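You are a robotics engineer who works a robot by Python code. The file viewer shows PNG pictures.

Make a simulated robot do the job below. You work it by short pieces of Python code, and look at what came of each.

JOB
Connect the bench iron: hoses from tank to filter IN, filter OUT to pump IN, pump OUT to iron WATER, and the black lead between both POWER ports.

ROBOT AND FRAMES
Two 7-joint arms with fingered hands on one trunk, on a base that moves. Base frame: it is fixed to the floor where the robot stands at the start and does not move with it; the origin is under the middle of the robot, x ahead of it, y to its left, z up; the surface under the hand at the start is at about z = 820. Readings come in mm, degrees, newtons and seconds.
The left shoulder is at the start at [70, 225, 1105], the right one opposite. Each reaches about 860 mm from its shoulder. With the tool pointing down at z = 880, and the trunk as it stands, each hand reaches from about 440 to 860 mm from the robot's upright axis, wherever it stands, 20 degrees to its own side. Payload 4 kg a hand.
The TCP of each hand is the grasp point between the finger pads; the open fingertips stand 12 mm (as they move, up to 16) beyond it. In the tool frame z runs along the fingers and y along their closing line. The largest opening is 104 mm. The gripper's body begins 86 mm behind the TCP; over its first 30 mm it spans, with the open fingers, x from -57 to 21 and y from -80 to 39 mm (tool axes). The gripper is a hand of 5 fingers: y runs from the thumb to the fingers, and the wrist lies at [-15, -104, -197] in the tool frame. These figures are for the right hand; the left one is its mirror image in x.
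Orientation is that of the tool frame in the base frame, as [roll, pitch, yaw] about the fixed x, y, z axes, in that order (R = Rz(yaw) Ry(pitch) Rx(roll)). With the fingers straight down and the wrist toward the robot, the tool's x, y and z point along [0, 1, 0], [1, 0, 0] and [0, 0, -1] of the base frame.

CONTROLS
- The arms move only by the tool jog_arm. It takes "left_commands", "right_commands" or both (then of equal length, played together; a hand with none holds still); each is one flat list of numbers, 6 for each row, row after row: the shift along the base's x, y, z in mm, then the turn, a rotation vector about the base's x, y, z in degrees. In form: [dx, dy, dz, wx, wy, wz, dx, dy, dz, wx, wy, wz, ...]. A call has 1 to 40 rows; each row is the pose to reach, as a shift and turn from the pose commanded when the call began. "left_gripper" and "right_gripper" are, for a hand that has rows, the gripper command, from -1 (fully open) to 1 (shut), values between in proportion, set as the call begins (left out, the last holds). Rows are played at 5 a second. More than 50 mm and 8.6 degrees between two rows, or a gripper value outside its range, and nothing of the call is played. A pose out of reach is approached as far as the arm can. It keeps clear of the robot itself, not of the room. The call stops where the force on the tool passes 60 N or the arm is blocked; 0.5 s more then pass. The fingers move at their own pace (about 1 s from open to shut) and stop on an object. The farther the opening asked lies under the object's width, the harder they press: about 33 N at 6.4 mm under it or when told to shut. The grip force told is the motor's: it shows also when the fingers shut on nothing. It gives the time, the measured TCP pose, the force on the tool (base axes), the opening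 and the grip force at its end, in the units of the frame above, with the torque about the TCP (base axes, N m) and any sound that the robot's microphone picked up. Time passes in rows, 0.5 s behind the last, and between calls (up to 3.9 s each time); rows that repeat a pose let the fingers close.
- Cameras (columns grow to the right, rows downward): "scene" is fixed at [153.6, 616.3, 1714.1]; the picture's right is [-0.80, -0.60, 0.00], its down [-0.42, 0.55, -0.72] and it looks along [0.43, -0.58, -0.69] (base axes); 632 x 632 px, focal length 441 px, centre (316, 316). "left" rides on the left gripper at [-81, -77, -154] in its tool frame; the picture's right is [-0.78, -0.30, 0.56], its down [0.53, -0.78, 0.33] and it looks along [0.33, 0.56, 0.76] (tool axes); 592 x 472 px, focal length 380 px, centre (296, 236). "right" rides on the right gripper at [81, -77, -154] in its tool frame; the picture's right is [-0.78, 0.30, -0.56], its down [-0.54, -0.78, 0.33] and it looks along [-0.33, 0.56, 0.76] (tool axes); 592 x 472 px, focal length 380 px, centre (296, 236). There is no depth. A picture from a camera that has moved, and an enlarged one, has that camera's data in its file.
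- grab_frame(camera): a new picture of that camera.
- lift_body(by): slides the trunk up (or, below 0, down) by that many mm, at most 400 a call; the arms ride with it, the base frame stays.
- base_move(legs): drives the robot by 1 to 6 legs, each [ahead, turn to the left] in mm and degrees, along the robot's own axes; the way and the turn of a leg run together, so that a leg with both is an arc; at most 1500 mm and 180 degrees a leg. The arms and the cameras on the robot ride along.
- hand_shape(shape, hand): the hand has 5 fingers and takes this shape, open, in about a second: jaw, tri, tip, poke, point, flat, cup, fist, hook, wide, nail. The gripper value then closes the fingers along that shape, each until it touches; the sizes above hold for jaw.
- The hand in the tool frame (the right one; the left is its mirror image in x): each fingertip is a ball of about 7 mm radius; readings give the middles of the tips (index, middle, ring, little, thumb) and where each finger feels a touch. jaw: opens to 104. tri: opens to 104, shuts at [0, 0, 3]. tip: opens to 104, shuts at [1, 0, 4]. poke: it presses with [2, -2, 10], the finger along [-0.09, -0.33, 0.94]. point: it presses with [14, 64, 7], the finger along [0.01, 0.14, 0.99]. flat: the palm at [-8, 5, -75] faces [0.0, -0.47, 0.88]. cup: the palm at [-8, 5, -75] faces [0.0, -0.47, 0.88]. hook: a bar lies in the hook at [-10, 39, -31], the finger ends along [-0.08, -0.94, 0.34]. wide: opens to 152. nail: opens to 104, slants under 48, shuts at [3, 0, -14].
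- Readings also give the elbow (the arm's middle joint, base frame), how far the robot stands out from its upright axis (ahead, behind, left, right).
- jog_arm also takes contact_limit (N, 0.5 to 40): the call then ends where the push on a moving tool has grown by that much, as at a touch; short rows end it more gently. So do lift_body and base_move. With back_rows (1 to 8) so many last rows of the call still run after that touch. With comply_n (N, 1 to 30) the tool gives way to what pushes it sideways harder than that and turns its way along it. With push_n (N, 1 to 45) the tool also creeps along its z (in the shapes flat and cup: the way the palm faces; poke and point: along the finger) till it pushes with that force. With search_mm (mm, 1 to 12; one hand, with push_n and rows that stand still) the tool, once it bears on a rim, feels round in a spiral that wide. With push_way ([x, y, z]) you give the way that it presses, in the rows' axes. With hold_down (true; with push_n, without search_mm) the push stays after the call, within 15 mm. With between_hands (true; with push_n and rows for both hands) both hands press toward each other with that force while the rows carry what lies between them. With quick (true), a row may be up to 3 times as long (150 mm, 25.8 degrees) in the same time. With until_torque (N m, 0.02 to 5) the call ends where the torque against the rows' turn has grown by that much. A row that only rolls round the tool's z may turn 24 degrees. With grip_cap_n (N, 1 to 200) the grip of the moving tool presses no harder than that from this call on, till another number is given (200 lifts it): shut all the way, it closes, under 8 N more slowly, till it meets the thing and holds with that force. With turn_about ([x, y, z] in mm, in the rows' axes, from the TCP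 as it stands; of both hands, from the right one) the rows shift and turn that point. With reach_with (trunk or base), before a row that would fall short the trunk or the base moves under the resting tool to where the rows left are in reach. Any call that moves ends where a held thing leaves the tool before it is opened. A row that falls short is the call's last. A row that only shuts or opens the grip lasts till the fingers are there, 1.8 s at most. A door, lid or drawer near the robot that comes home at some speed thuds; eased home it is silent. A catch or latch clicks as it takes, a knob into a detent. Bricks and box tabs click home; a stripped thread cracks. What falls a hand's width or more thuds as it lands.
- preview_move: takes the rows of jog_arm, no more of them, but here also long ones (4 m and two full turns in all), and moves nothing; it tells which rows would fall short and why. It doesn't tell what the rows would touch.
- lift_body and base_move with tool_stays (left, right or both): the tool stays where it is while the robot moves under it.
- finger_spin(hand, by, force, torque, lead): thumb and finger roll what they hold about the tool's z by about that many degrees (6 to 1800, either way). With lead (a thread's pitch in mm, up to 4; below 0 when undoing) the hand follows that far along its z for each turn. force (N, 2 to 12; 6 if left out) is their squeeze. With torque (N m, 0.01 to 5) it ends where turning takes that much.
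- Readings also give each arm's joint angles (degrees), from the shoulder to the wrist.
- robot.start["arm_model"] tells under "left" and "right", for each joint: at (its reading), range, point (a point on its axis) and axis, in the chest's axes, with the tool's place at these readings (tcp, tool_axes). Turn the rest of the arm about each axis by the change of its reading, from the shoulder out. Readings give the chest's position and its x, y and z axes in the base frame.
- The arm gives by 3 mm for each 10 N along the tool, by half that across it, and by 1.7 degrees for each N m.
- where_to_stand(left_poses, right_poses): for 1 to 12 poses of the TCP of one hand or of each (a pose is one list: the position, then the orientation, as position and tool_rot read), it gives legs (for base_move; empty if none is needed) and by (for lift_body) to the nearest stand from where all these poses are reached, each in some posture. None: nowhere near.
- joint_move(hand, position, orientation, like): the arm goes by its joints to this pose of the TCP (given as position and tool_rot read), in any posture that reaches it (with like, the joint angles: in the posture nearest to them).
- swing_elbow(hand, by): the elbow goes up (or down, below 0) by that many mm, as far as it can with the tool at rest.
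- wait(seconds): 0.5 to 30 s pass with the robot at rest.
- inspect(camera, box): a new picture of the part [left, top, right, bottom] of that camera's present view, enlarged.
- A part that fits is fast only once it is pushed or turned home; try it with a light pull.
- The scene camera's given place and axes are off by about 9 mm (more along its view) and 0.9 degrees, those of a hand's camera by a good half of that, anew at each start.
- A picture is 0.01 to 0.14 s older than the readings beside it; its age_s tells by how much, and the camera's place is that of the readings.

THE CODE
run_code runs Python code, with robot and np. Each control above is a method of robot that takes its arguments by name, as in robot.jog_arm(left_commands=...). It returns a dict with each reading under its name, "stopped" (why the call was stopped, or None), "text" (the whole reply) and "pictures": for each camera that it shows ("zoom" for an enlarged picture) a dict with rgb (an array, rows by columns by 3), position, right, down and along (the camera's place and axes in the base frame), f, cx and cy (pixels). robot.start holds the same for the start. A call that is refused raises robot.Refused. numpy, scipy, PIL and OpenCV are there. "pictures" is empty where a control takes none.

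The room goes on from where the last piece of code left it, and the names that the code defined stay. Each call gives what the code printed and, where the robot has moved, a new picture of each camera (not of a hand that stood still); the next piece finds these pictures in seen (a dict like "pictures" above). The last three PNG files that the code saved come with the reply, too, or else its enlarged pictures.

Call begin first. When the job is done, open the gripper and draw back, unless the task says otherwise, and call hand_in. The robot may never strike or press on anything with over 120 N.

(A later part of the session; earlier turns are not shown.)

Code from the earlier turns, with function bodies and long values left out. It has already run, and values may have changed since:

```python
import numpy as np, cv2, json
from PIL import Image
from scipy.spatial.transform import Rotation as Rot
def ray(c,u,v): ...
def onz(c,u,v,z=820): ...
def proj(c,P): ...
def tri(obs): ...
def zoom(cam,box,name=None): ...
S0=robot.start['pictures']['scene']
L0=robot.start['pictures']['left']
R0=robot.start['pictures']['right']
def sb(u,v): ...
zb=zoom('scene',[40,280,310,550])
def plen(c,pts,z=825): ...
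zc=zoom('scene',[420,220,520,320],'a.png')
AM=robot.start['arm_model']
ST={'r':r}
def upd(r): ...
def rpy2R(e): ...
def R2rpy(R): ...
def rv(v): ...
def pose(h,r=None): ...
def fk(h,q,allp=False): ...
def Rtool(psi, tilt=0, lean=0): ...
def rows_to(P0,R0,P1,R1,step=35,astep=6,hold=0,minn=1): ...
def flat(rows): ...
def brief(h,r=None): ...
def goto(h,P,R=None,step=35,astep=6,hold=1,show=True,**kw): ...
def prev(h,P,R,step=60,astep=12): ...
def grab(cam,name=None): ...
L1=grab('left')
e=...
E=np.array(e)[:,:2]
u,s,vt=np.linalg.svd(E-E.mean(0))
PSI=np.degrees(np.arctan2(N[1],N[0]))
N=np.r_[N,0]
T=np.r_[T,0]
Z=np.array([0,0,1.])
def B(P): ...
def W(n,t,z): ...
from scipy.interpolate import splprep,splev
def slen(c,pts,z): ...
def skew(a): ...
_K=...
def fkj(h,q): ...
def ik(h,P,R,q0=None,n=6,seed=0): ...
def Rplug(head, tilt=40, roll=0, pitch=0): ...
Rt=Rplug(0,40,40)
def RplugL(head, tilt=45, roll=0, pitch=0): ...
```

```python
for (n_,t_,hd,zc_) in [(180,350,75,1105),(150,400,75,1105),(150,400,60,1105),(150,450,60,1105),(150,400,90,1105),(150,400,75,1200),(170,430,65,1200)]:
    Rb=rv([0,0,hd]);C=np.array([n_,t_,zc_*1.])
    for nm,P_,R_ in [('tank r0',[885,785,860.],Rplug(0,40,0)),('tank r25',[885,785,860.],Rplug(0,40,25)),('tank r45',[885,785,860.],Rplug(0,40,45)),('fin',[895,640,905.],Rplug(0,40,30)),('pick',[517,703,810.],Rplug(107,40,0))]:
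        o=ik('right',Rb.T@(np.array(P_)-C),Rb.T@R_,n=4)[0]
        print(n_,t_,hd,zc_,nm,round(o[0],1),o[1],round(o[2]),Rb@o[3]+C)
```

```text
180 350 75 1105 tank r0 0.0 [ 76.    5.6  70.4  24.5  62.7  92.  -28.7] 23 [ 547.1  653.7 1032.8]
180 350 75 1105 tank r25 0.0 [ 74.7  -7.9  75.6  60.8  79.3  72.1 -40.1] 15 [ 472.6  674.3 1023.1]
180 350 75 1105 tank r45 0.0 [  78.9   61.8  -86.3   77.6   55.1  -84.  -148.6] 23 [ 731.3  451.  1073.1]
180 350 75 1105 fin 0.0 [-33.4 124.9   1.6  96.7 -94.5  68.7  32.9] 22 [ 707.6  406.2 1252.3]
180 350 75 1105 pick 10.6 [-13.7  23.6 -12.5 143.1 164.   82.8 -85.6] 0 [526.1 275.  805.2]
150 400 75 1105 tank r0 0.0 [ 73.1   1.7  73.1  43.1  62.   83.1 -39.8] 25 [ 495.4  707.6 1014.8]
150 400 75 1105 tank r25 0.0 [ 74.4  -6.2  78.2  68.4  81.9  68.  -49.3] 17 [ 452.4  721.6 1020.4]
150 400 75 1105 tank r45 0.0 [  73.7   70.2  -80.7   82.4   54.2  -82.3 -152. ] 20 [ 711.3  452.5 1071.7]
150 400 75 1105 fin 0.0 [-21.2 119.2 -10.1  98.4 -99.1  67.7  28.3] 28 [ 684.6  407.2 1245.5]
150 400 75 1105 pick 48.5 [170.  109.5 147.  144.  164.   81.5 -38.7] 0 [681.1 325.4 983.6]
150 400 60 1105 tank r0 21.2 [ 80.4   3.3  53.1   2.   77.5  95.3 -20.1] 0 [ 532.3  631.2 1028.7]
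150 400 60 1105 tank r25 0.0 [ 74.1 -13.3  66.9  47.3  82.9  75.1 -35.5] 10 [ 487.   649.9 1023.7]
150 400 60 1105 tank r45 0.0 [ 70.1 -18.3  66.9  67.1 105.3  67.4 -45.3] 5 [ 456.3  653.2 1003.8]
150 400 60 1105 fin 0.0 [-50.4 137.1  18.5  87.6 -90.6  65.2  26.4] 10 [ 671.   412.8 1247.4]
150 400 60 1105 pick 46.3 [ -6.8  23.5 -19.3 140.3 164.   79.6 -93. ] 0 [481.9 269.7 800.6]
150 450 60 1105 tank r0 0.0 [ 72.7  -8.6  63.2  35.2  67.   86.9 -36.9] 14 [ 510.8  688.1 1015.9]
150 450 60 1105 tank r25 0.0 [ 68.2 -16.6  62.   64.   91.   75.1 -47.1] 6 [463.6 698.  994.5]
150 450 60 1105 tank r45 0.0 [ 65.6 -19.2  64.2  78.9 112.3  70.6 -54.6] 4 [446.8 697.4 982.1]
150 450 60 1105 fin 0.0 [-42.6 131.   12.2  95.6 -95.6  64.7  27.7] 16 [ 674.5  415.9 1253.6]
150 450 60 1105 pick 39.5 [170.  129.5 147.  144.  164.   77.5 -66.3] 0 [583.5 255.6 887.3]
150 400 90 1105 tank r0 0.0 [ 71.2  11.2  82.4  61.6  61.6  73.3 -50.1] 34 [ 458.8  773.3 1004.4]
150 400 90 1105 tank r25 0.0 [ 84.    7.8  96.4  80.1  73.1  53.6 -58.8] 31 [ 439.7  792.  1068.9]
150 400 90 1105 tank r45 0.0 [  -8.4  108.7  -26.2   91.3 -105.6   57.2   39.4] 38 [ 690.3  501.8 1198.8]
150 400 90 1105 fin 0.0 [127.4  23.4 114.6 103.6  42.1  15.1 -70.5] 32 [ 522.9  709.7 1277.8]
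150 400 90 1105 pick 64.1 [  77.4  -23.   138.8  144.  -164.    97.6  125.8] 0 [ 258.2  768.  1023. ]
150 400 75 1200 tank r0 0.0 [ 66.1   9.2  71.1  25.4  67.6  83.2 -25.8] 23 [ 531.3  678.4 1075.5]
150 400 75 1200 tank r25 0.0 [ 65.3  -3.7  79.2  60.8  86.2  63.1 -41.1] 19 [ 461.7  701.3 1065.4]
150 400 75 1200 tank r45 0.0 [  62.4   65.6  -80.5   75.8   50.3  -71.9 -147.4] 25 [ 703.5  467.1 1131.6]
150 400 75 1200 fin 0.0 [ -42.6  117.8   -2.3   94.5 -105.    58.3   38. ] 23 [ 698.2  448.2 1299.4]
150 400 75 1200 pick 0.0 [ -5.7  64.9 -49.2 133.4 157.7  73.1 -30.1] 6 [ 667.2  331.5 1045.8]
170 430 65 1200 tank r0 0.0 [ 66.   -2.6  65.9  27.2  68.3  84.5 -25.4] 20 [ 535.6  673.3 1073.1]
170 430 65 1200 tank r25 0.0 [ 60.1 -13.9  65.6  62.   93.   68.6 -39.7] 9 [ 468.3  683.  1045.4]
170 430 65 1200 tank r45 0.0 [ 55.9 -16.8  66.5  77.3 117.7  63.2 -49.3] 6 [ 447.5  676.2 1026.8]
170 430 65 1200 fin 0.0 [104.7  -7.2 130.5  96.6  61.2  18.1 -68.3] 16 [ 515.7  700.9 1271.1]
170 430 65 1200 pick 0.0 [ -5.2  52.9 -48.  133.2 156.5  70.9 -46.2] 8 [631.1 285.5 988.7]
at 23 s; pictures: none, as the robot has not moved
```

```python
for q in [[0,0,0,2,0,0,0],[-25,10,0,70,0,0,0],[-35,10,0,80,0,-40,0],[-35,10,0,80,0,40,0],[-35,10,0,80,90,0,0],[-35,10,0,80,-90,0,0],[-35,10,0,80,90,-45,0],[-35,10,0,80,90,-45,90],[-35,10,0,80,90,-45,-90]]:
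    P,R,pts,J=fkj('left',q);print(q,P+[0,0,1105],R2rpy(R),'el',pts[3]+[0,0,1105],'wr',pts[5]+[0,0,1105],'cam',P+R@np.array([-81,-77,-154])+[0,0,1105])
```

```text
[0, 0, 0, 2, 0, 0, 0] [ 53.1 210.  243.1] [-145.   -0.   90.] el [ 89.9 225.1 775. ] wr [ 80.7 225.1 464.5] cam [ 78.3 129.  413.4]
[-25, 10, 0, 70, 0, 0, 0] [286.9 308.1 388.8] [172.3  -9.1  85.7] el [-49.4 282.4 802. ] wr [156.5 304.1 570.4] cam [182.7 213.2 516.6]
[-35, 10, 0, 80, 0, -40, 0] [ 89.7 313.6 372.6] [-147.6   -8.2   84.2] el [-100.2  282.4  827.3] wr [105.5 295.2 594.9] cam [ 96.6 207.9 530.6]
[-35, 10, 0, 80, 0, 40, 0] [319.7 266.6 537.4] [132.4  -8.2  84.2] el [-100.2  282.4  827.3] wr [105.5 295.2 594.9] cam [146.2 196.8 572.4]
[-35, 10, 0, 80, 90, 0, 0] [268.7 264.5 445.1] [-154.4   44.   166.3] el [-100.2  282.4  827.3] wr [105.5 295.2 594.9] cam [208.4 276.2 625.2]
[-35, 10, 0, 80, -90, 0, 0] [254.6 339.3 434.2] [-131.6  -44.   -13.7] el [-100.2  282.4  827.3] wr [105.5 295.2 594.9] cam [ 75.  317.3 492.8]
[-35, 10, 0, 80, 90, -45, 0] [190.8 118.5 487.5] [-109.4   44.   166.2] el [-100.2  282.4  827.3] wr [105.5 295.2 594.9] cam [192.2 241.4 632.8]
[-35, 10, 0, 80, 90, -45, 90] [233.8 151.3 481.5] [ -93.8  -23.4 -128.5] el [-100.2  282.4  827.3] wr [105.5 295.2 594.9] cam [185.3 329.  529. ]
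[-35, 10, 0, 80, 90, -45, -90] [167.1 141.7 444.4] [167.8  23.4  51.5] el [-100.2  282.4  827.3] wr [105.5 295.2 594.9] cam [ 69.7 192.5 599.7]
at 23 s; pictures: none, as the robot has not moved
```

```python
def chest(r=None):
    r=r or ST['r']; return np.array(r['chest position'],float),np.array(r['chest axes'],float).T
def base(r=None):
    r=r or ST['r']; x,y,h=r['robot x, y, heading']; b=B(np.array([x,y,0])); return np.array([b[0],b[1],h-PSI])
r=upd(robot.base_move(legs=[[0,20]]));print(r['stopped'],base())
q=[-35,12,0,80,0,-35,0];P,R,pts,J=fkj('left',q);C,Rc=chest()
r=upd(robot.joint_move(hand='left',position=list(C+Rc@P),orientation=list(R2rpy(Rc@R)),like=q))
print(r['text'])
```

```text
None [-1.4 -1.9 41.4]
clock: 34.2
left_position: [-8.9, 350.5, 373.9]
left_tool_rot: [-152.2, -9.5, 102.9]
left_contact_force: [0.6, 0.5, 0.1]
left_ft_torque: [0.0, -0.01, -0.01]
left_gripper_width: 103.8
left_finger_force: 0.0
left_shape: jaw
left_fingertips: [[-6.1, 57.7, 3.8], [11.4, 59.0, 4.3], [27.8, 60.0, -0.5], [42.6, 56.8, -19.1], [-0.5, -58.3, 1.9]]
left_joint angles: [-34.9, 12.6, -0.6, 79.9, 0.5, -35.2, 0.5]
left_elbow: [-193.4, 245.4, 827.0]
right_position: [587.6, -200.6, 1169.6]
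right_tool_rot: [-180.0, 0.0, 109.8]
right_contact_force: [0.0, 0.3, -0.1]
right_ft_torque: [0.0, 0.02, -0.04]
right_gripper_width: 94.8
right_finger_force: 0.1
right_shape: tip
right_fingertips: [[-0.3, 55.4, 3.0], [-9.6, -2.9, -47.4], [-25.2, -7.9, -56.2], [-35.1, -8.8, -62.6], [-0.1, -59.0, 1.2]]
right_joint angles: [-2.7, 122.1, 25.1, 99.8, 112.3, -68.5, 23.1]
right_elbow: [262.2, -438.1, 1285.7]
trunk travel left (down, up): [-600.0, 340.0]
robot x, y, heading: [-2.0, -1.3, 19.8]
stands out: [550.0, 270.0, 376.0, 578.0]
chest position: [0.3, -0.4, 1105.4]
chest axes: [[0.941, 0.3384, -0.0001], [-0.3384, 0.941, 0.0001], [0.0002, -0.0001, 1.0]]
at 34 s; pictures: scene, right, left
```

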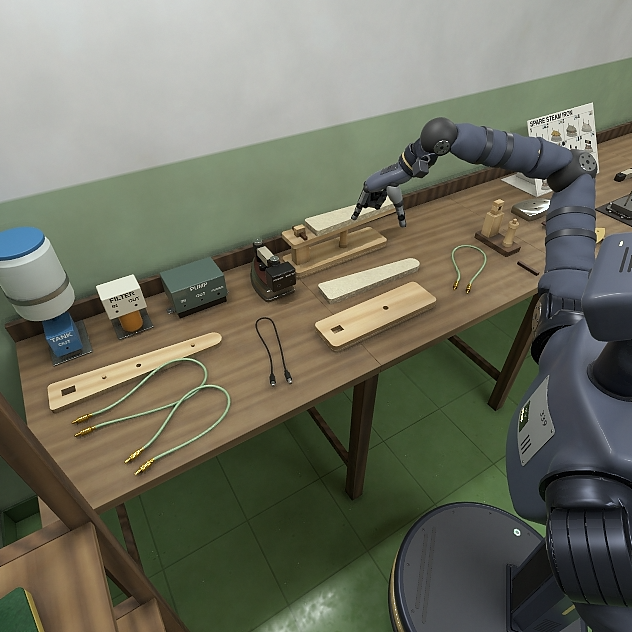

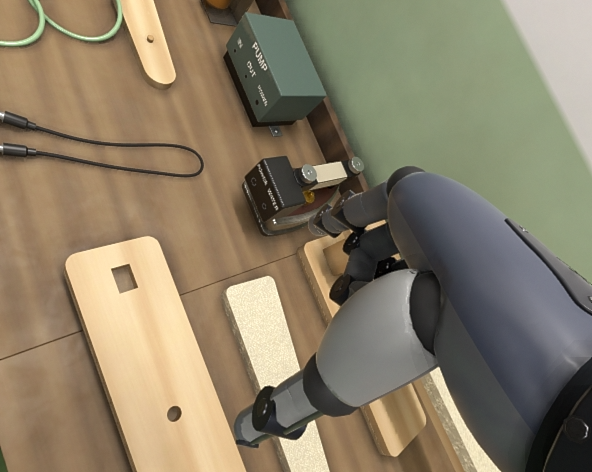

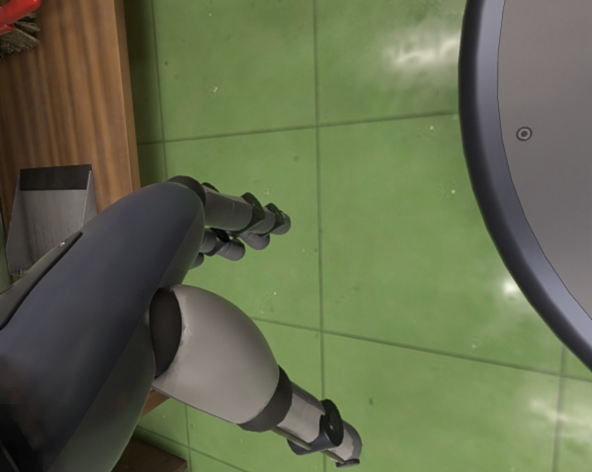

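```python
S1=seen['scene'];Image.fromarray(S1['rgb']).save('ref_scene.jpg')
C,Rc=chest()
for z in [100,200,300]:
    print(z,[ (Rc.T@(onz(S1,u,v,z)-C))[:2] for u,v in [(392,600),(400,550),(420,518),(460,502),(520,518)]],[(Rc.T@(onz(seen['left'],u,v,z)-C))[:2] for u,v in [(465,2),(460,110),(495,250),(590,372)]])
print('mid leg foot',B(onz(S1,354,497,0)))
print('rack',B(onz(seen['left'],166,330,0)),B(onz(seen['left'],155,10,0)),B(onz(seen['left'],125,10,100)))
zoom('scene',[380,440,572,632],'a.png');
```

```text
100 [array([237.6,  87.7]), array([237.6, -66.3]), array([ 186.7, -193.6]), array([  54. , -294.8]), array([-155.2, -299.3])] [array([248.2, 149.8]), array([173.6, 216.8]), array([ 42.2, 281.7]), array([-100.2,  292. ])]
200 [array([244.8, 115. ]), array([244.7, -29.5]), array([ 197. , -148.9]), array([  72.5, -243.8]), array([-123.7, -248.1])] [array([213.9, 166.8]), array([156.6, 218.2]), array([ 55.7, 268.1]), array([-53.6, 276. ])]
300 [array([251.9, 142.3]), array([251.9,   7.4]), array([ 207.3, -104.1]), array([  91. , -192.8]), array([ -92.2, -196.8])] [array([179.6, 183.8]), array([139.6, 219.6]), array([ 69.3, 254.4]), array([ -7. , 259.9])]
mid leg foot [487.3 105.    0. ]
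rack [-387.3  845.8    0. ] [226.5 799.8   0. ] [184.1 756.7 100. ]
at 36 s; pictures: a.png
```

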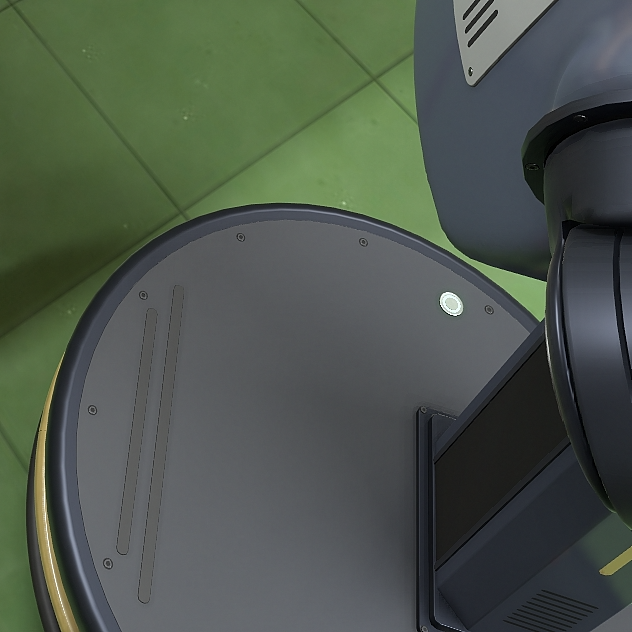

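```python
def wrap(a): return (a+180)%360-180
def legs_to(n,t,hd):
    b=base();d=np.array([n,t])-b[:2];L=np.linalg.norm(d)
    if L<8: return [[0,float(wrap(hd-b[2]))]]
    a=np.degrees(np.arctan2(d[1],d[0]))
    if abs(wrap(a-b[2]))+abs(wrap(hd-a))>abs(wrap(a+180-b[2]))+abs(wrap(hd-a-180)): a+=180;L=-L
    lg=[[0,float(wrap(a-b[2]))],[float(L),0],[0,float(wrap(hd-a))]]
    return [l for l in lg if abs(l[0])>0 or abs(l[1])>0.5]
lg=legs_to(140,280,45);print(lg)
r=upd(robot.base_move(legs=lg));print(r['stopped'],base(),B(pose('right')[0]))
```

```text
[[0, 21.978202341513338], [315.40688883256144, 0], [0, -18.368501845316928]]
None [141.5 280.2  44.7] [ 757.   348.  1169.6]
at 43 s; pictures: scene, right, left
```

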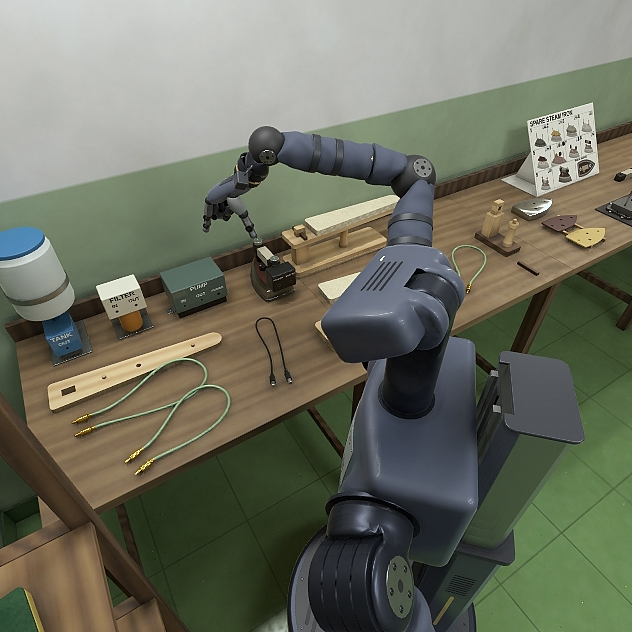

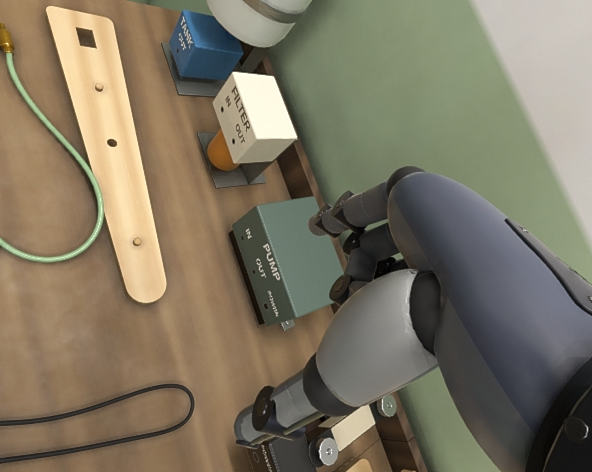

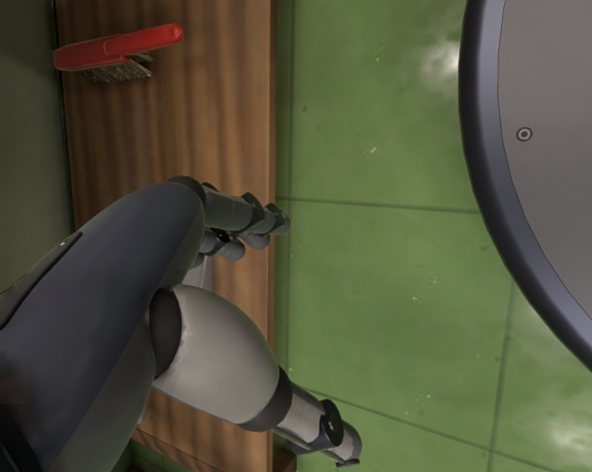

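```python
RB=rv([0,0,PSI])
def Wv(p): return RB@np.array(p,float)
def cam_in_tool(c,r,h='right'):
    P,R=pose(h,r); return R.T@(np.array(c['position'])-P), R.T@np.array([c['right'],c['down'],c['along']]).T
cp0,cR0=cam_in_tool(robot.start['pictures']['right'],robot.start);print(cp0,cR0.round(3).tolist())
def look_pose(target,Rb_,D,uv=(190,200)):
    d=np.array([(uv[0]-296)/379.7,(uv[1]-236)/379.7,1]);d/=np.linalg.norm(d)
    return np.array(target,float)-Rb_@(cp0+cR0@d*D)
def ikb(Pb,Rb_,h='right',n=1):
    C,Rc=chest();o=ik(h,Rc.T@(Wv(Pb)-C),Rc.T@RB@Rb_,q0=ST['r'][h+'_joint angles'],n=n)[0]
    return round(o[0],1),o[1],round(o[2]),B(C+Rc@o[3])
def gob(Pb,Rb_=None,h='right',**kw):
    r=goto(h,Wv(Pb),None if Rb_ is None else RB@Rb_,show=False,**kw); bb(h); return r
def bb(h='right'):
    r=ST['r'];P,R=pose(h);F=r.get(h+'_mean force',r[h+'_contact_force'])
    print('P',B(P),'F',B(np.array(F)),'w',r[h+'_gripper_width'],'gf',r[h+'_finger_force'],'q',np.round(r[h+'_joint angles']).astype(int),'el',B(np.array(r[h+'_elbow'])).round(),'stop',r['stopped'])
def prevb(Pb,Rb_,h='right'): return prev(h,Wv(Pb),RB@Rb_)
def poseb(h='right'):
    P,R=pose(h);return B(P),RB.T@R
views=[([925,400,850],Rtool(0,0,-20),430),([925,620,870],Rtool(10,10,-20),450),([925,620,870],Rtool(-30,25,-10),420),([925,480,850],Rtool(-50,35,-10),420),([880,280,860],Rtool(-40,30,-10),420),([880,280,860],Rtool(-10,0,-20),420)]
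for tg,R_,D in views:
    P_=look_pose(tg,R_,D);print(P_,'cam',P_+R_@cp0,ikb(P_,R_))
```

```text
[  80.9  -76.8 -154.3] [[-0.776, -0.537, -0.33], [0.298, -0.775, 0.557], [-0.555, 0.334, 0.762]]
[712.9 344.9 997. ] cam [ 587.9  425.8 1115.7] (np.float64(0.0), array([-25. , 125.8,  25.7, 139.8,  55.3, -87.8, 120.4]), 4, array([ 605.4,   54.9, 1278.8]))
[ 721.1  490.  1017.3] cam [ 584.9  519.7 1147.1] (np.float64(0.0), array([-40.6, 135.4,  42.3, 124.8,  52.9, -74.1, 120. ]), 12, array([ 626.1,  132.4, 1281.1]))
[ 710.4  587.  1002.3] cam [ 622.8  646.9 1160.4] (np.float64(66.2), array([ -65.5,  147. ,   66.7,   99.4,   64.1, -100.5,  149.7]), 0, array([ 651.3,  238.8, 1219.4]))
[695.3 502.4 956.7] cam [ 610.3  569.  1113.5] (np.float64(40.5), array([ -66. ,  147. ,   64.4,  112.9,   63.1, -114. ,  172. ]), 0, array([ 653. ,  240.3, 1213.7]))
[656.  273.1 980. ] cam [ 570.3  335.7 1138.2] (np.float64(91.6), array([ -14.8,  114.6,   15.9,  144. ,   57.6, -104.5,  168.1]), 0, array([ 597.4,   -2.4, 1238. ]))
[ 669.2  260.6 1000.8] cam [ 560.2  362.  1119.6] (np.float64(60.9), array([ -4.1, 122.3,   9.8, 144. ,  61.3, -95.8, 126.5]), 0, array([ 567.2,   -3.6, 1282.2]))
at 43 s; pictures: none, as the robot has not moved
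```

```python
def iks(stand,Pb,Rb_,q0,h='right',n=1):
    n_,t_,hd,z_=stand;Rb=rv([0,0,hd]);C=np.array([n_,t_,z_*1.])
    o=ik(h,Rb.T@(np.array(Pb,float)-C),Rb.T@Rb_,q0=q0,n=n)[0]
    return round(float(o[0]),1),np.round(o[1]).astype(int),round(o[2]),(Rb@o[3]+C).round()
qF=[0,100,0,100,-110,70,-60]; qD=[50,20,30,80,110,70,-40]
for stand in [(100,330,50,1180),(150,330,50,1180),(150,400,65,1180),(100,400,75,1180)]:
    print(stand)
    for nm,P_,R_ in [('pickA',[719,797,810.],Rplug(90,35,0)),('mid',[760,720,900.],Rplug(45,35,15)),('fin',[895,635,900.],Rplug(0,35,35)),('tank',[885,780,850.],Rplug(0,35,35)),('pickB',[517,703,810.],Rplug(107,35,0)),('pin',[900,462,840.],Rplug(0,35,30))]:
        print('  ',nm,iks(stand,P_,R_,qF),iks(stand,P_,R_,qD))
```

```text
(100, 330, 50, 1180)
   pickA (274.8, array([ -66,  147,   35,   79, -146,   40,   -6]), 0, array([ 618.,  333., 1280.])) (0.0, array([  37,   -7,    1,   62,  160,   52, -112]), 4, array([426., 427., 931.]))
   mid (152.2, array([ -66,  147,   43,   76, -107,   60,   -5]), 0, array([ 617.,  334., 1282.])) (0.0, array([ 47, -19,  22,  71, 129,  78, -84]), 4, array([396., 491., 981.]))
   fin (156.4, array([-66, 147,  32,  53, -76,  55,   8]), 0, array([ 618.,  332., 1279.])) (0.0, array([ 76, -12,  77,  45,  90,  64, -46]), 11, array([ 483.,  515., 1106.]))
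   tank (325.8, array([-66, 147,  37,  34, -69,  56,   9]), 0, array([ 618.,  332., 1280.])) (69.1, array([ 71, -10,  63,  24,  95,  63, -24]), 13, array([ 532.,  479., 1105.]))
   pickB (194.5, array([ -66,  147,   35,  115, -164,   61,    5]), 0, array([ 618.,  333., 1280.])) (34.8, array([   6,    2,  -19,  109,  164,   67, -114]), 0, array([359., 277., 854.]))
   pin (53.9, array([-66, 144,  13,  74, -85,  42,  17]), 0, array([ 627.,  311., 1272.])) (0.0, array([ 65, -13,  79,  73, 106,  59, -76]), 10, array([ 466.,  502., 1046.]))
(150, 330, 50, 1180)
   pickA (272.2, array([ -66,  147,   37,   86, -148,   48,   -3]), 0, array([ 668.,  333., 1281.])) (0.0, array([  32,   -6,   -8,   71,  159,   58, -105]), 5, array([460., 408., 911.]))
   mid (147.5, array([ -66,  147,   46,   84, -110,   66,    2]), 0, array([ 666.,  335., 1283.])) (0.0, array([ 40, -19,  11,  79, 132,  86, -81]), 4, array([425., 473., 954.]))
   fin (114.8, array([-66, 147,  35,  65, -84,  58,  19]), 0, array([ 668.,  333., 1280.])) (0.0, array([ 68, -21,  64,  61, 102,  70, -51]), 2, array([ 477.,  530., 1069.]))
   tank (342.5, array([-66, 147,  39,  47, -78,  58,  20]), 0, array([ 667.,  333., 1281.])) (45.6, array([76, -4, 62,  2, 90, 67, -8]), 0, array([ 526.,  514., 1087.]))
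   pickB (22.6, array([  75,   29, -115,  112, -164,   73,  -24]), 0, array([ 661.,  363., 1094.])) (10.2, array([   7,    7,  -31,  112,  164,   71, -101]), 0, array([425., 263., 855.]))
   pin (15.8, array([-66, 141,  17,  86, -97,  47,  29]), 0, array([ 680.,  298., 1269.])) (0.0, array([ 51, -18,  62,  86, 119,  71, -75]), 5, array([467., 489., 988.]))
(150, 400, 65, 1180)
   pickA (74.1, array([ -66,  147,   15,  102, -159,   49,   18]), 0, array([ 654.,  533., 1276.])) (17.1, array([  12,    3,   12,  101,  164,   65, -115]), 0, array([440., 436., 861.]))
   mid (0.0, array([ -56,  137,   20,  109, -117,   61,   17]), 10, array([ 673.,  469., 1303.])) (0.0, array([ 29, -13,  29, 109, 136,  90, -98]), 10, array([397., 554., 907.]))
   fin (0.0, array([-51, 128,  10,  91, -96,  52,  30]), 15, array([ 690.,  416., 1293.])) (0.0, array([ 73, -14,  85,  91, 105,  63, -80]), 9, array([ 462.,  675., 1086.]))
   tank (103.9, array([-66, 147,  18,  63, -73,  49,  23]), 0, array([ 653.,  533., 1277.])) (0.0, array([ 70, -12,  81,  60,  93,  61, -47]), 11, array([ 472.,  668., 1071.]))
   pickB (103.0, array([  59,   59, -108,  135, -164,   84,  -23]), 0, array([ 696.,  393., 1076.])) (15.9, array([-11,  36, -27, 133, 164,  73, -75]), 0, array([541., 259., 911.]))
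   pin (0.0, array([   4,   97,  -40,  102, -124,   62,   22]), 40, array([ 687.,  241., 1208.])) (0.0, array([  60,   -4,   91,  102,  125,   64, -104]), 19, array([ 504.,  628., 1015.]))
(100, 400, 75, 1180)
   pickA (7.6, array([  28,   73,  -55,  100, -164,   56,  -39]), 0, array([ 652.,  389., 1086.])) (43.7, array([  15,    0,   38,  101,  164,   63, -134]), 0, array([374., 502., 865.]))
   mid (0.0, array([ -41,  120,    2,  108, -122,   59,    9]), 25, array([ 643.,  453., 1292.])) (0.0, array([  39,   -9,   53,  108,  135,   82, -113]), 14, array([356., 628., 933.]))
   fin (0.0, array([  33,   87,  -46,   85, -121,   76,   11]), 39, array([ 660.,  352., 1161.])) (0.0, array([ 81,   6,  97,  85, 100,  55, -87]), 29, array([ 471.,  706., 1127.]))
   tank (75.9, array([-66, 137,   8,  59, -67,  44,  14]), 0, array([ 610.,  575., 1261.])) (0.0, array([ 73,   5,  91,  57,  91,  57, -52]), 28, array([ 463.,  699., 1085.]))
   pickB (121.0, array([  10,   78,  -59,  138, -164,   73,  -28]), 0, array([ 650.,  350., 1098.])) (31.6, array([ -8,  74, -40, 135, 164,  69, -34]), 0, array([ 639.,  330., 1075.]))
   pin (0.0, array([   3,  108,  -59,   93, -111,   40,   22]), 39, array([ 645.,  333., 1268.])) (0.0, array([  64,   17,  101,   93,  123,   60, -110]), 40, array([ 517.,  648., 1041.]))
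at 43 s; pictures: none, as the robot has not moved
```

```python
def legs_vee(n,t,hd):
    b=base();a0,a1=np.radians(b[2]),np.radians(hd)
    s=np.linalg.solve(np.array([[np.cos(a0),np.cos(a1)],[np.sin(a0),np.sin(a1)]]),np.array([n,t])-b[:2])
    return [[float(s[0]),0],[0,float(hd-b[2])],[float(s[1]),0]]
r=upd(robot.lift_body(by=70))
lg=legs_vee(100,370,75);print(lg)
r=upd(robot.base_move(legs=lg));print(r['stopped'],base());bb()
def ik(h,P,R,q0=None,n=6,seed=0,qpref=None):
    lo,hi=np.array(AM[h]['range']).T;mid=(lo+hi)/2;hw=(hi-lo)/2;rng=np.random.default_rng(seed);out=[]
    for k in range(n):
        q=np.clip(np.array(q0,float),lo+1,hi-1) if (q0 is not None and k==0) else mid+hw*rng.uniform(-.7,.7,7)
        for it in range(80):
            p,rr,pts,J=fkj(h,q);e=np.r_[P-p,200*cv2.Rodrigues(R@rr.T)[0].ravel()]
            w=np.ones(7)
            for _ in range(3):
                Jw=J*w;Ji=Jw.T@np.linalg.inv(Jw@Jw.T+100*np.eye(6));dq=np.degrees(Ji@e)*w
                if it<65: dq+=w*((np.eye(7)-np.linalg.pinv(Jw)@Jw)@(-10*((q-mid)/hw)**5))
                bad=((q<=lo+1e-6)&(dq<0))|((q>=hi-1e-6)&(dq>0))
                if not bad.any(): break
                w[bad]=0
            q=np.clip(q+dq*min(1,15/max(1e-6,np.abs(dq).max())),lo,hi)
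        out.append((np.linalg.norm(e),q,np.min(np.minimum(q-lo,hi-q)),pts[3]))
    out.sort(key=lambda o:(o[0]>2,-o[2] if o[0]<=2 else o[0]))
    return out
qG=[50,10,40,80,-50,-60,90]
stand=(*base(),chest()[0][2])
views=[([925,430,850],Rtool(0,0,-20),430),([925,680,870],Rtool(10,10,-20),450),([925,680,870],Rtool(-30,25,-10),420),([925,520,850],Rtool(-50,35,-10),420),([925,700,870],Rplug(0,45,25),350),([925,500,850],Rplug(0,45,25),350)]
for tg,R_,D in views:
    P_=look_pose(tg,R_,D);print(P_,'cam',P_+R_@cp0,iks(stand,P_,R_,qG))
for nm,P_,R_ in [('pickA',[719,797,810.],Rplug(90,35,0)),('mid',[760,720,900.],Rplug(45,35,15)),('fin',[895,635,900.],Rplug(0,35,25)),('tank',[885,780,850.],Rplug(0,35,25)),('pickB',[517,703,810.],Rplug(107,35,0)),('pin',[900,462,840.],Rplug(0,35,30))]:
    print('  ',nm,iks(stand,P_,R_,qG))
```

```text
[[-125.48872180681765, 0], [0, 30.309700496196427], [184.2995801580986, 0]]
None [ 98.5 368.4  75. ]
P [ 599.1  739.4 1238.5] F [ 0.3 -0.3  0. ] w 94.8 gf 0.0 q [ -3 122  25 100 112 -68  23] el [ 607.  336. 1355.] stop None
[712.9 374.9 997. ] cam [ 587.9  455.8 1115.7] (16.8, array([  -3,   18,   79,  144,    8, -106,    5]), 0, array([446., 335., 868.]))
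[ 721.1  550.  1017.3] cam [ 584.9  579.7 1147.1] (0.0, array([  12,   17,   51,  141,   -2, -104,   13]), 3, array([461., 425., 874.]))
[ 710.4  647.  1002.3] cam [ 622.8  706.9 1160.4] (0.0, array([ 34,  -7,  35, 125, -56, -92,  41]), 16, array([358., 577., 913.]))
[695.3 542.4 956.7] cam [ 610.3  609.  1113.5] (0.0, array([ 13,  -7,  36, 137, -55, -92,  66]), 7, array([330., 469., 858.]))
[781.7 772.2 968.3] cam [ 729.8  771.5 1151.6] (0.0, array([ 60,  -9,  50,  76, -82, -87, 135]), 14, array([ 377.,  669., 1025.]))
[781.7 572.2 948.3] cam [ 729.8  571.5 1131.6] (0.0, array([ 47, -10,  59, 113, -67, -84, 105]), 13, array([361., 625., 958.]))
   pickA (0.0, array([ 12,  13,  22,  96,  -5, -64,  66]), 36, array([436., 436., 867.]))
   mid (0.0, array([ 35,  -3,  43, 103, -42, -87,  78]), 20, array([381., 575., 915.]))
   fin (0.0, array([ 64,   6,  74,  76, -76, -73, 109]), 29, array([ 463.,  648., 1037.]))
   tank (0.0, array([ 66,  14,  63,  34, -79, -74, 145]), 27, array([ 504.,  635., 1057.]))
   pickB (0.0, array([-21,  13,   9, 131,  -3, -66,  73]), 13, array([383., 265., 869.]))
   pin (0.0, array([ 50,  13,  87,  91, -50, -72,  85]), 36, array([490., 589., 975.]))
at 51 s; pictures: scene, right, left
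```

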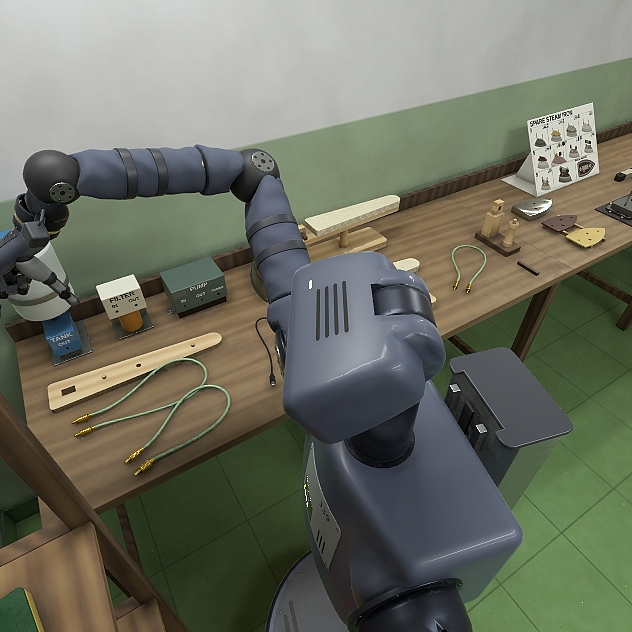

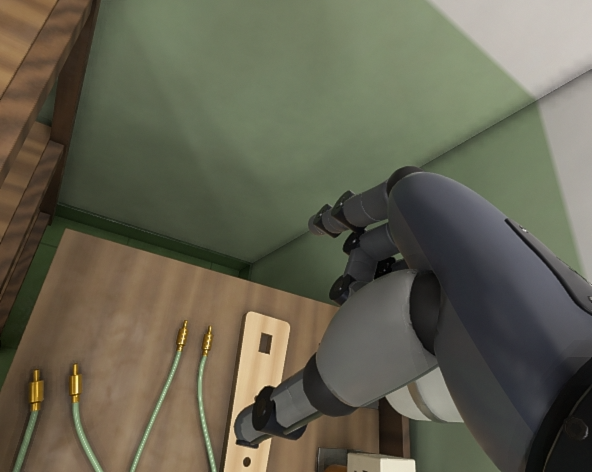

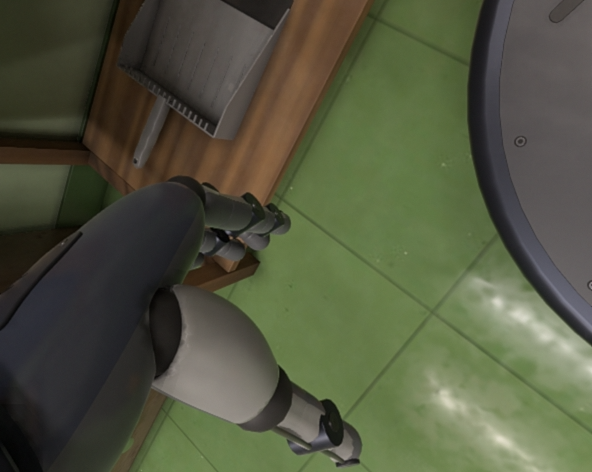

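```python
print(prevb([720,680,1150],Rtool(20,10,-10)))
gob([720,680,1150],Rtool(20,10,-10))
r=upd(robot.swing_elbow(hand='right',by=-250));bb();print(r['text'][:200])
```

```text
every row is in reach
right fingertips at the last pose, as now bent (base frame): [[975.0, 367.0, 1157.0], [909.0, 351.0, 1194.0], [903.0, 334.0, 1198.0], [901.0, 322.0, 1203.0], [862.0, 370.0, 1139.0]]
P [ 721.1  679.9 1150.8] F [-0.2  0.2 -0.4] w 94.8 gf 0.1 q [ 20 113  -8 116  71 -73  84] el [ 620.  275. 1302.] stop None
P [ 721.9  679.7 1151.2] F [0.4 0.1 0.3] w 94.8 gf 0.1 q [  37   68    8  116   40 -114   58] el [ 655.  387. 1086.] stop None
clock: 57.4
left_position: [30.5, 598.9, 444.8]
left_tool_rot: [-152.2, -9.7, 136.2]
left_contact_force: [0.0, -0.1, -0.2]
left_ft_torque: [0.01, 0.02, 0.0]
left_gripper_width: 103.8
left_finger_force
at 58 s; pictures: scene, right
```

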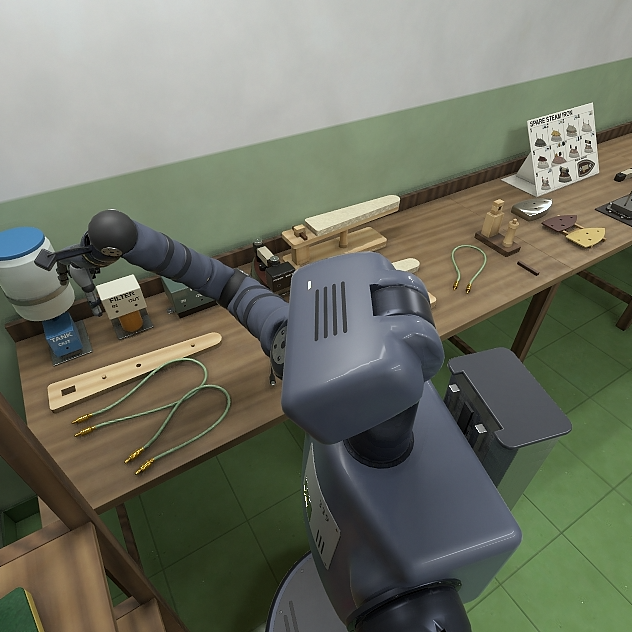

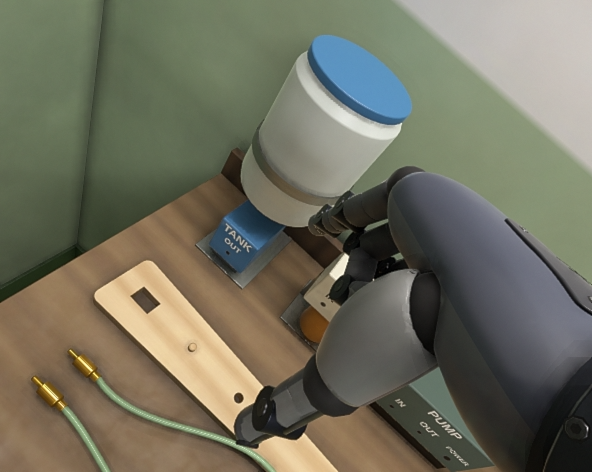

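```python
PORT=dict(tank=[912,775,850],fin=[926,635,900],fout=[929,585,900],pin=[928,462,840],pout=[925,410,840],ppow=[926,358,840],ipow=[832,200,875],iwat=[834,162,875])
PORT={k:np.array(v,float) for k,v in PORT.items()}
SV=[]
def snap():
    r=robot.grab_frame(camera='right');c=r['pictures']['right']
    rec=dict(c=c,pose=pose('right'),z={})
    for k,p in PORT.items():
        q=Wv(p)
        if (q-c['position'])@c['along']<50: continue
        u,v=proj(c,q)
        if 5<u<587 and 5<v<467:
            u=np.clip(u,50,542);v=np.clip(v,40,432)
            rec['z'][k]=zoom('right',[u-49,v-39,u+49,v+39])
    SV.append(rec);return rec
def sheet(ims,name,cols=3,size=(444,354),labels=None):
    ims=[cv2.resize(np.ascontiguousarray(i),size,interpolation=cv2.INTER_AREA) for i in ims]
    if labels:
        for i,l in zip(ims,labels): cv2.putText(i,str(l),(5,20),0,0.6,(255,0,0),2)
    while len(ims)%cols: ims.append(np.zeros_like(ims[0]))
    Image.fromarray(np.vstack([np.hstack(ims[i:i+cols]) for i in range(0,len(ims),cols)])).save(name)
gob([720,570,1030],Rtool(10,10,-20),right_gripper=0.5)
r=upd(robot.swing_elbow(hand='right',by=-100));bb()
r=upd(robot.wait(seconds=0.6))
s=snap()
sheet([z['rgb'] for z in s['z'].values()],'a.png',labels=list(s['z']))
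```

```text
P [ 718.   570.6 1028.8] F [ 0.4  0.9 -1. ] w 24.3 gf 0.0 q [ -15   44   46  140   16 -102   54] el [555. 273. 952.] stop None
P [ 717.2  569.7 1029.6] F [0.3 1.2 0.5] w 24.2 gf 0.1 q [   8   25   45  140    0 -107   24] el [493. 397. 886.] stop None
at 63 s; pictures: scene, right, a.png
```

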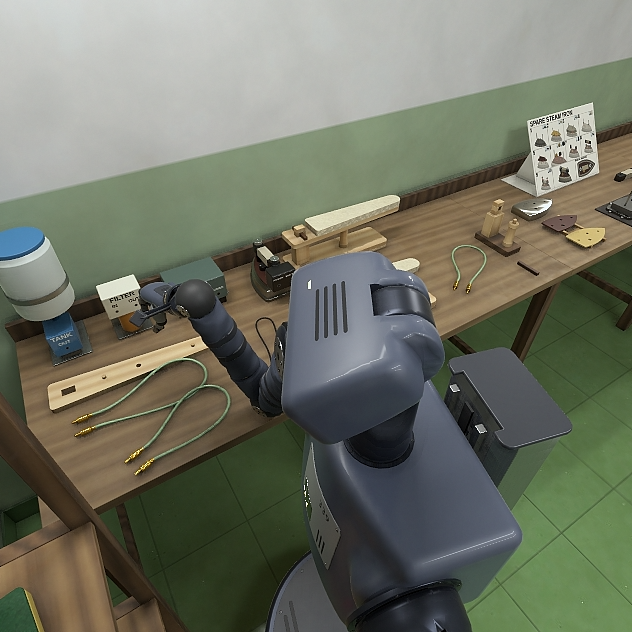

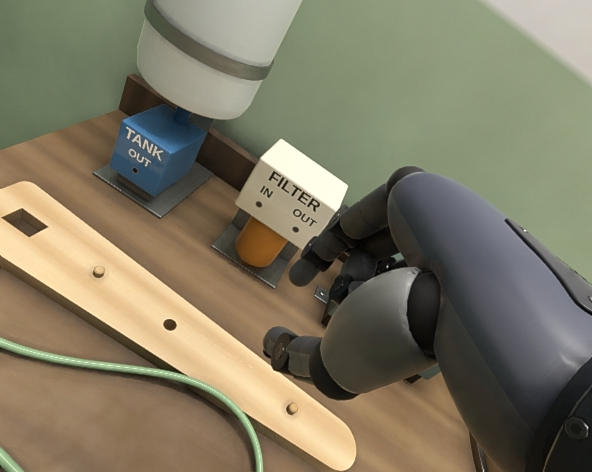

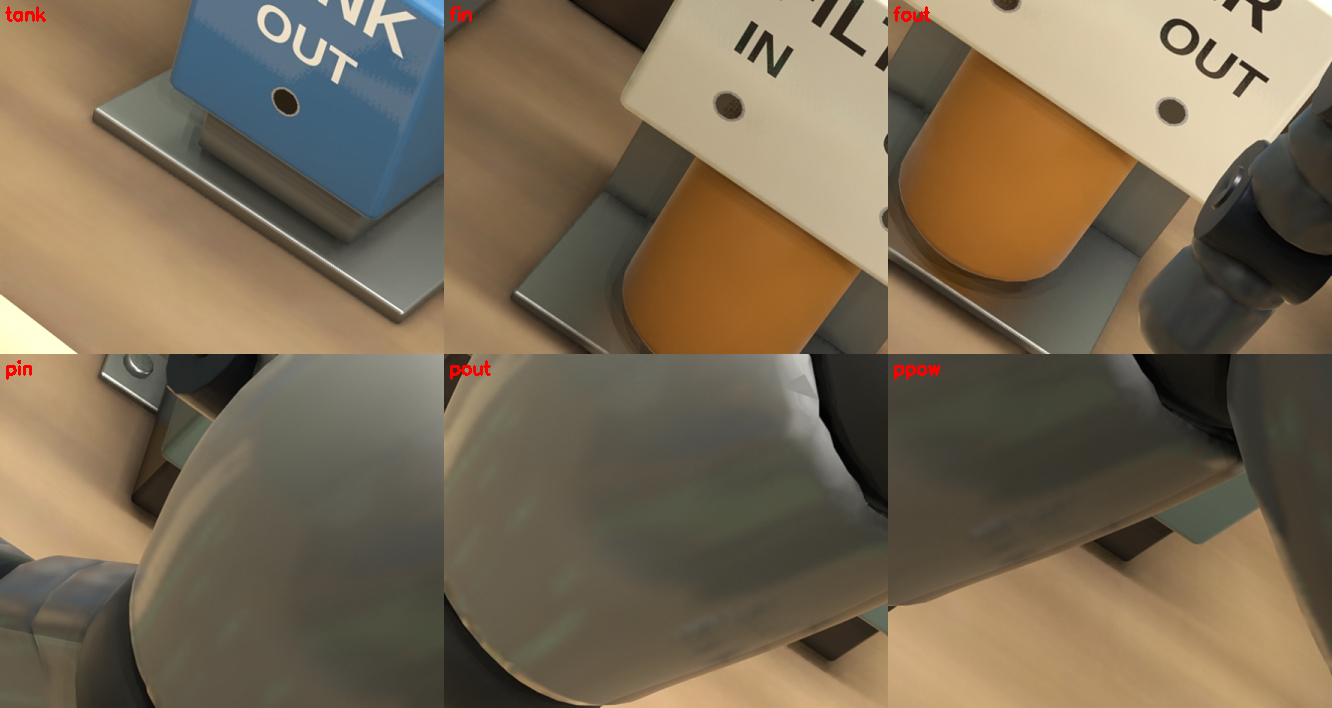

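```python
def elbow_ok(h='right'):
    e=B(np.array(ST['r'][h+'_elbow']))
    low=e[2]<900 and e[0]>390
    rack=np.hypot(max(0,e[0]-385),max(0,775-e[1]))<95
    return not(low or rack),e
def move(Pb,Rb_=None,h='right',seg=70,aseg=15,step=25,astep=5,settle=True,**kw):
    P0,R0=poseb(h);Rb_=R0 if Rb_ is None else Rb_;Pb=np.array(Pb,float)
    w=Rot.from_matrix(Rb_@R0.T).as_rotvec(degrees=True)
    n=int(max(1,np.ceil(np.linalg.norm(Pb-P0)/seg),np.ceil(np.linalg.norm(w)/aseg)))
    for k in range(1,n+1):
        Pk=P0+(Pb-P0)*k/n;Rk=rv(w*k/n)@R0
        r=goto(h,Wv(Pk),RB@Rk,step=step,astep=astep,hold=(2 if k==n and settle else 0),show=False,**kw)
        ok,e=elbow_ok(h);P1,R1=poseb(h);err=np.linalg.norm(P1-Pk);ae=np.degrees(Rot.from_matrix(R1@Rk.T).magnitude())
        if r['stopped'] or not ok or err>12 or ae>4:
            print('HALT at',k,'of',n,'elbow ok',ok,'err',round(err,1),round(ae,1));bb(h);return False
    bb(h);return True
r=upd(robot.lift_body(by=60));bb()
for P_,R_ in [([720,640,1020],Rtool(-25,25,-10)),([715,540,980],Rtool(-50,35,-10))]:
    if not move(P_,R_): break
    s=snap()
sheet([s['c']['rgb'] for s in SV[1:]],'a.png',cols=2,size=(592,472))
```

```text
P [ 717.6  570.  1087.8] F [-0.9  0.5 -0.2] w 24.2 gf 0.1 q [   8   24   45  140    0 -107   24] el [497. 399. 944.] stop None
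P [ 716.8  640.8 1020.8] F [ 0.1 -0.1  0. ] w 24.2 gf 0.0 q [  16    9   28  126  -35 -101   56] el [422. 468. 929.] stop None
P [716.4 540.5 978.9] F [ 0.4 -0.3  0.1] w 24.2 gf 0.1 q [  1   3  33 133 -44 -95  80] el [370. 397. 909.] stop None
at 70 s; pictures: scene, right, left, a.png
```

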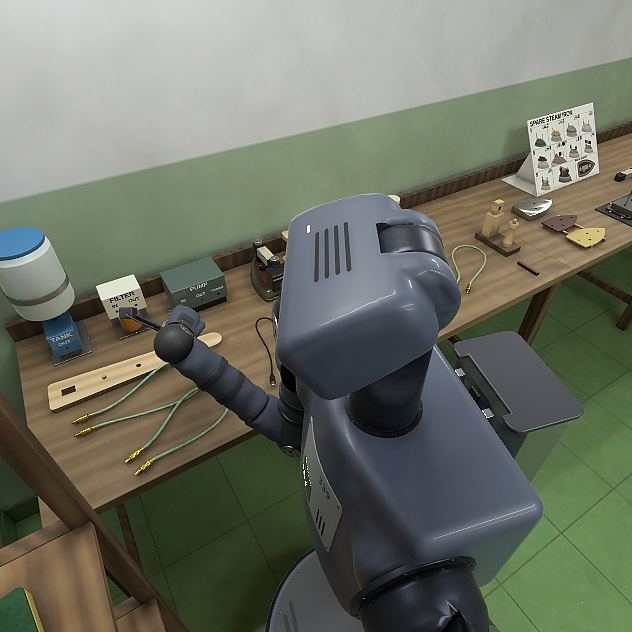

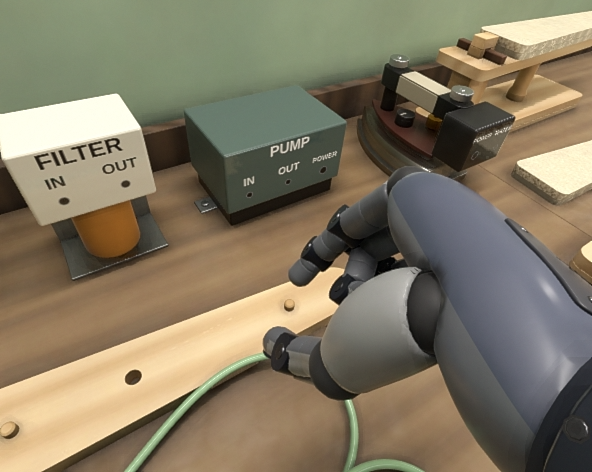

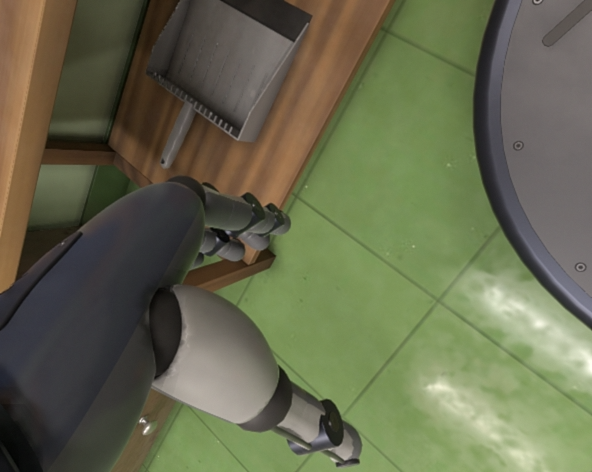

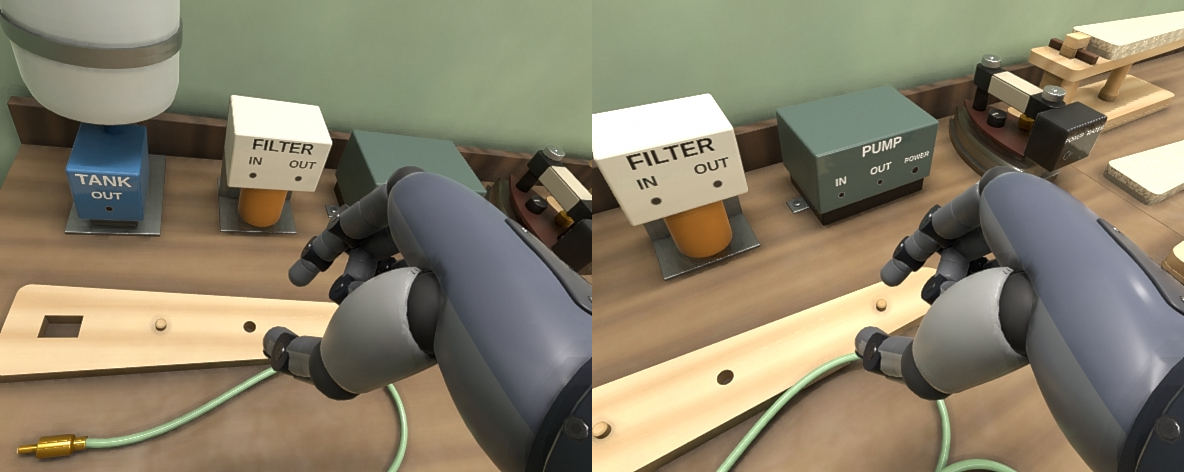

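```python
i0=len(SV)
for P_,R_ in [([780,420,930],Rplug(0,45,25)),([830,500,900],Rplug(0,45,25)),([840,620,900],Rplug(0,45,25)),([810,760,900],Rplug(0,45,25)),([780,720,930],Rplug(25,45,20))]:
    if not move(P_,R_): break
    s=snap()
sheet([s['c']['rgb'] for s in SV[i0:]],'a.png',cols=3)
```

```text
P [779.2 418.1 929.5] F [ 0.3 -0.4  0.1] w 24.2 gf 0.0 q [ 12   1  65 124 -32 -93 109] el [375. 442. 914.] stop None
P [829.5 497.9 899. ] F [ 0.2  0.3 -0.9] w 24.2 gf 0.0 q [ 19   4  58 106 -39 -86 119] el [401. 483. 928.] stop None
P [839.4 619.4 901.6] F [ 0.1  0.1 -0.4] w 24.2 gf 0.0 q [ 31   4  48  90 -51 -85 131] el [421. 543. 958.] stop None
P [810.8 760.  898.9] F [-0.2  0.5 -0.3] w 24.3 gf 0.2 q [ 44   3  38  66 -60 -85 149] el [ 424.  605. 1005.] stop None
P [779.1 721.6 929.2] F [-0.1  0.1  0.7] w 24.3 gf 0.1 q [ 23   9  25  96 -36 -93 124] el [427. 505. 943.] stop None
at 83 s; pictures: scene, right, a.png
```

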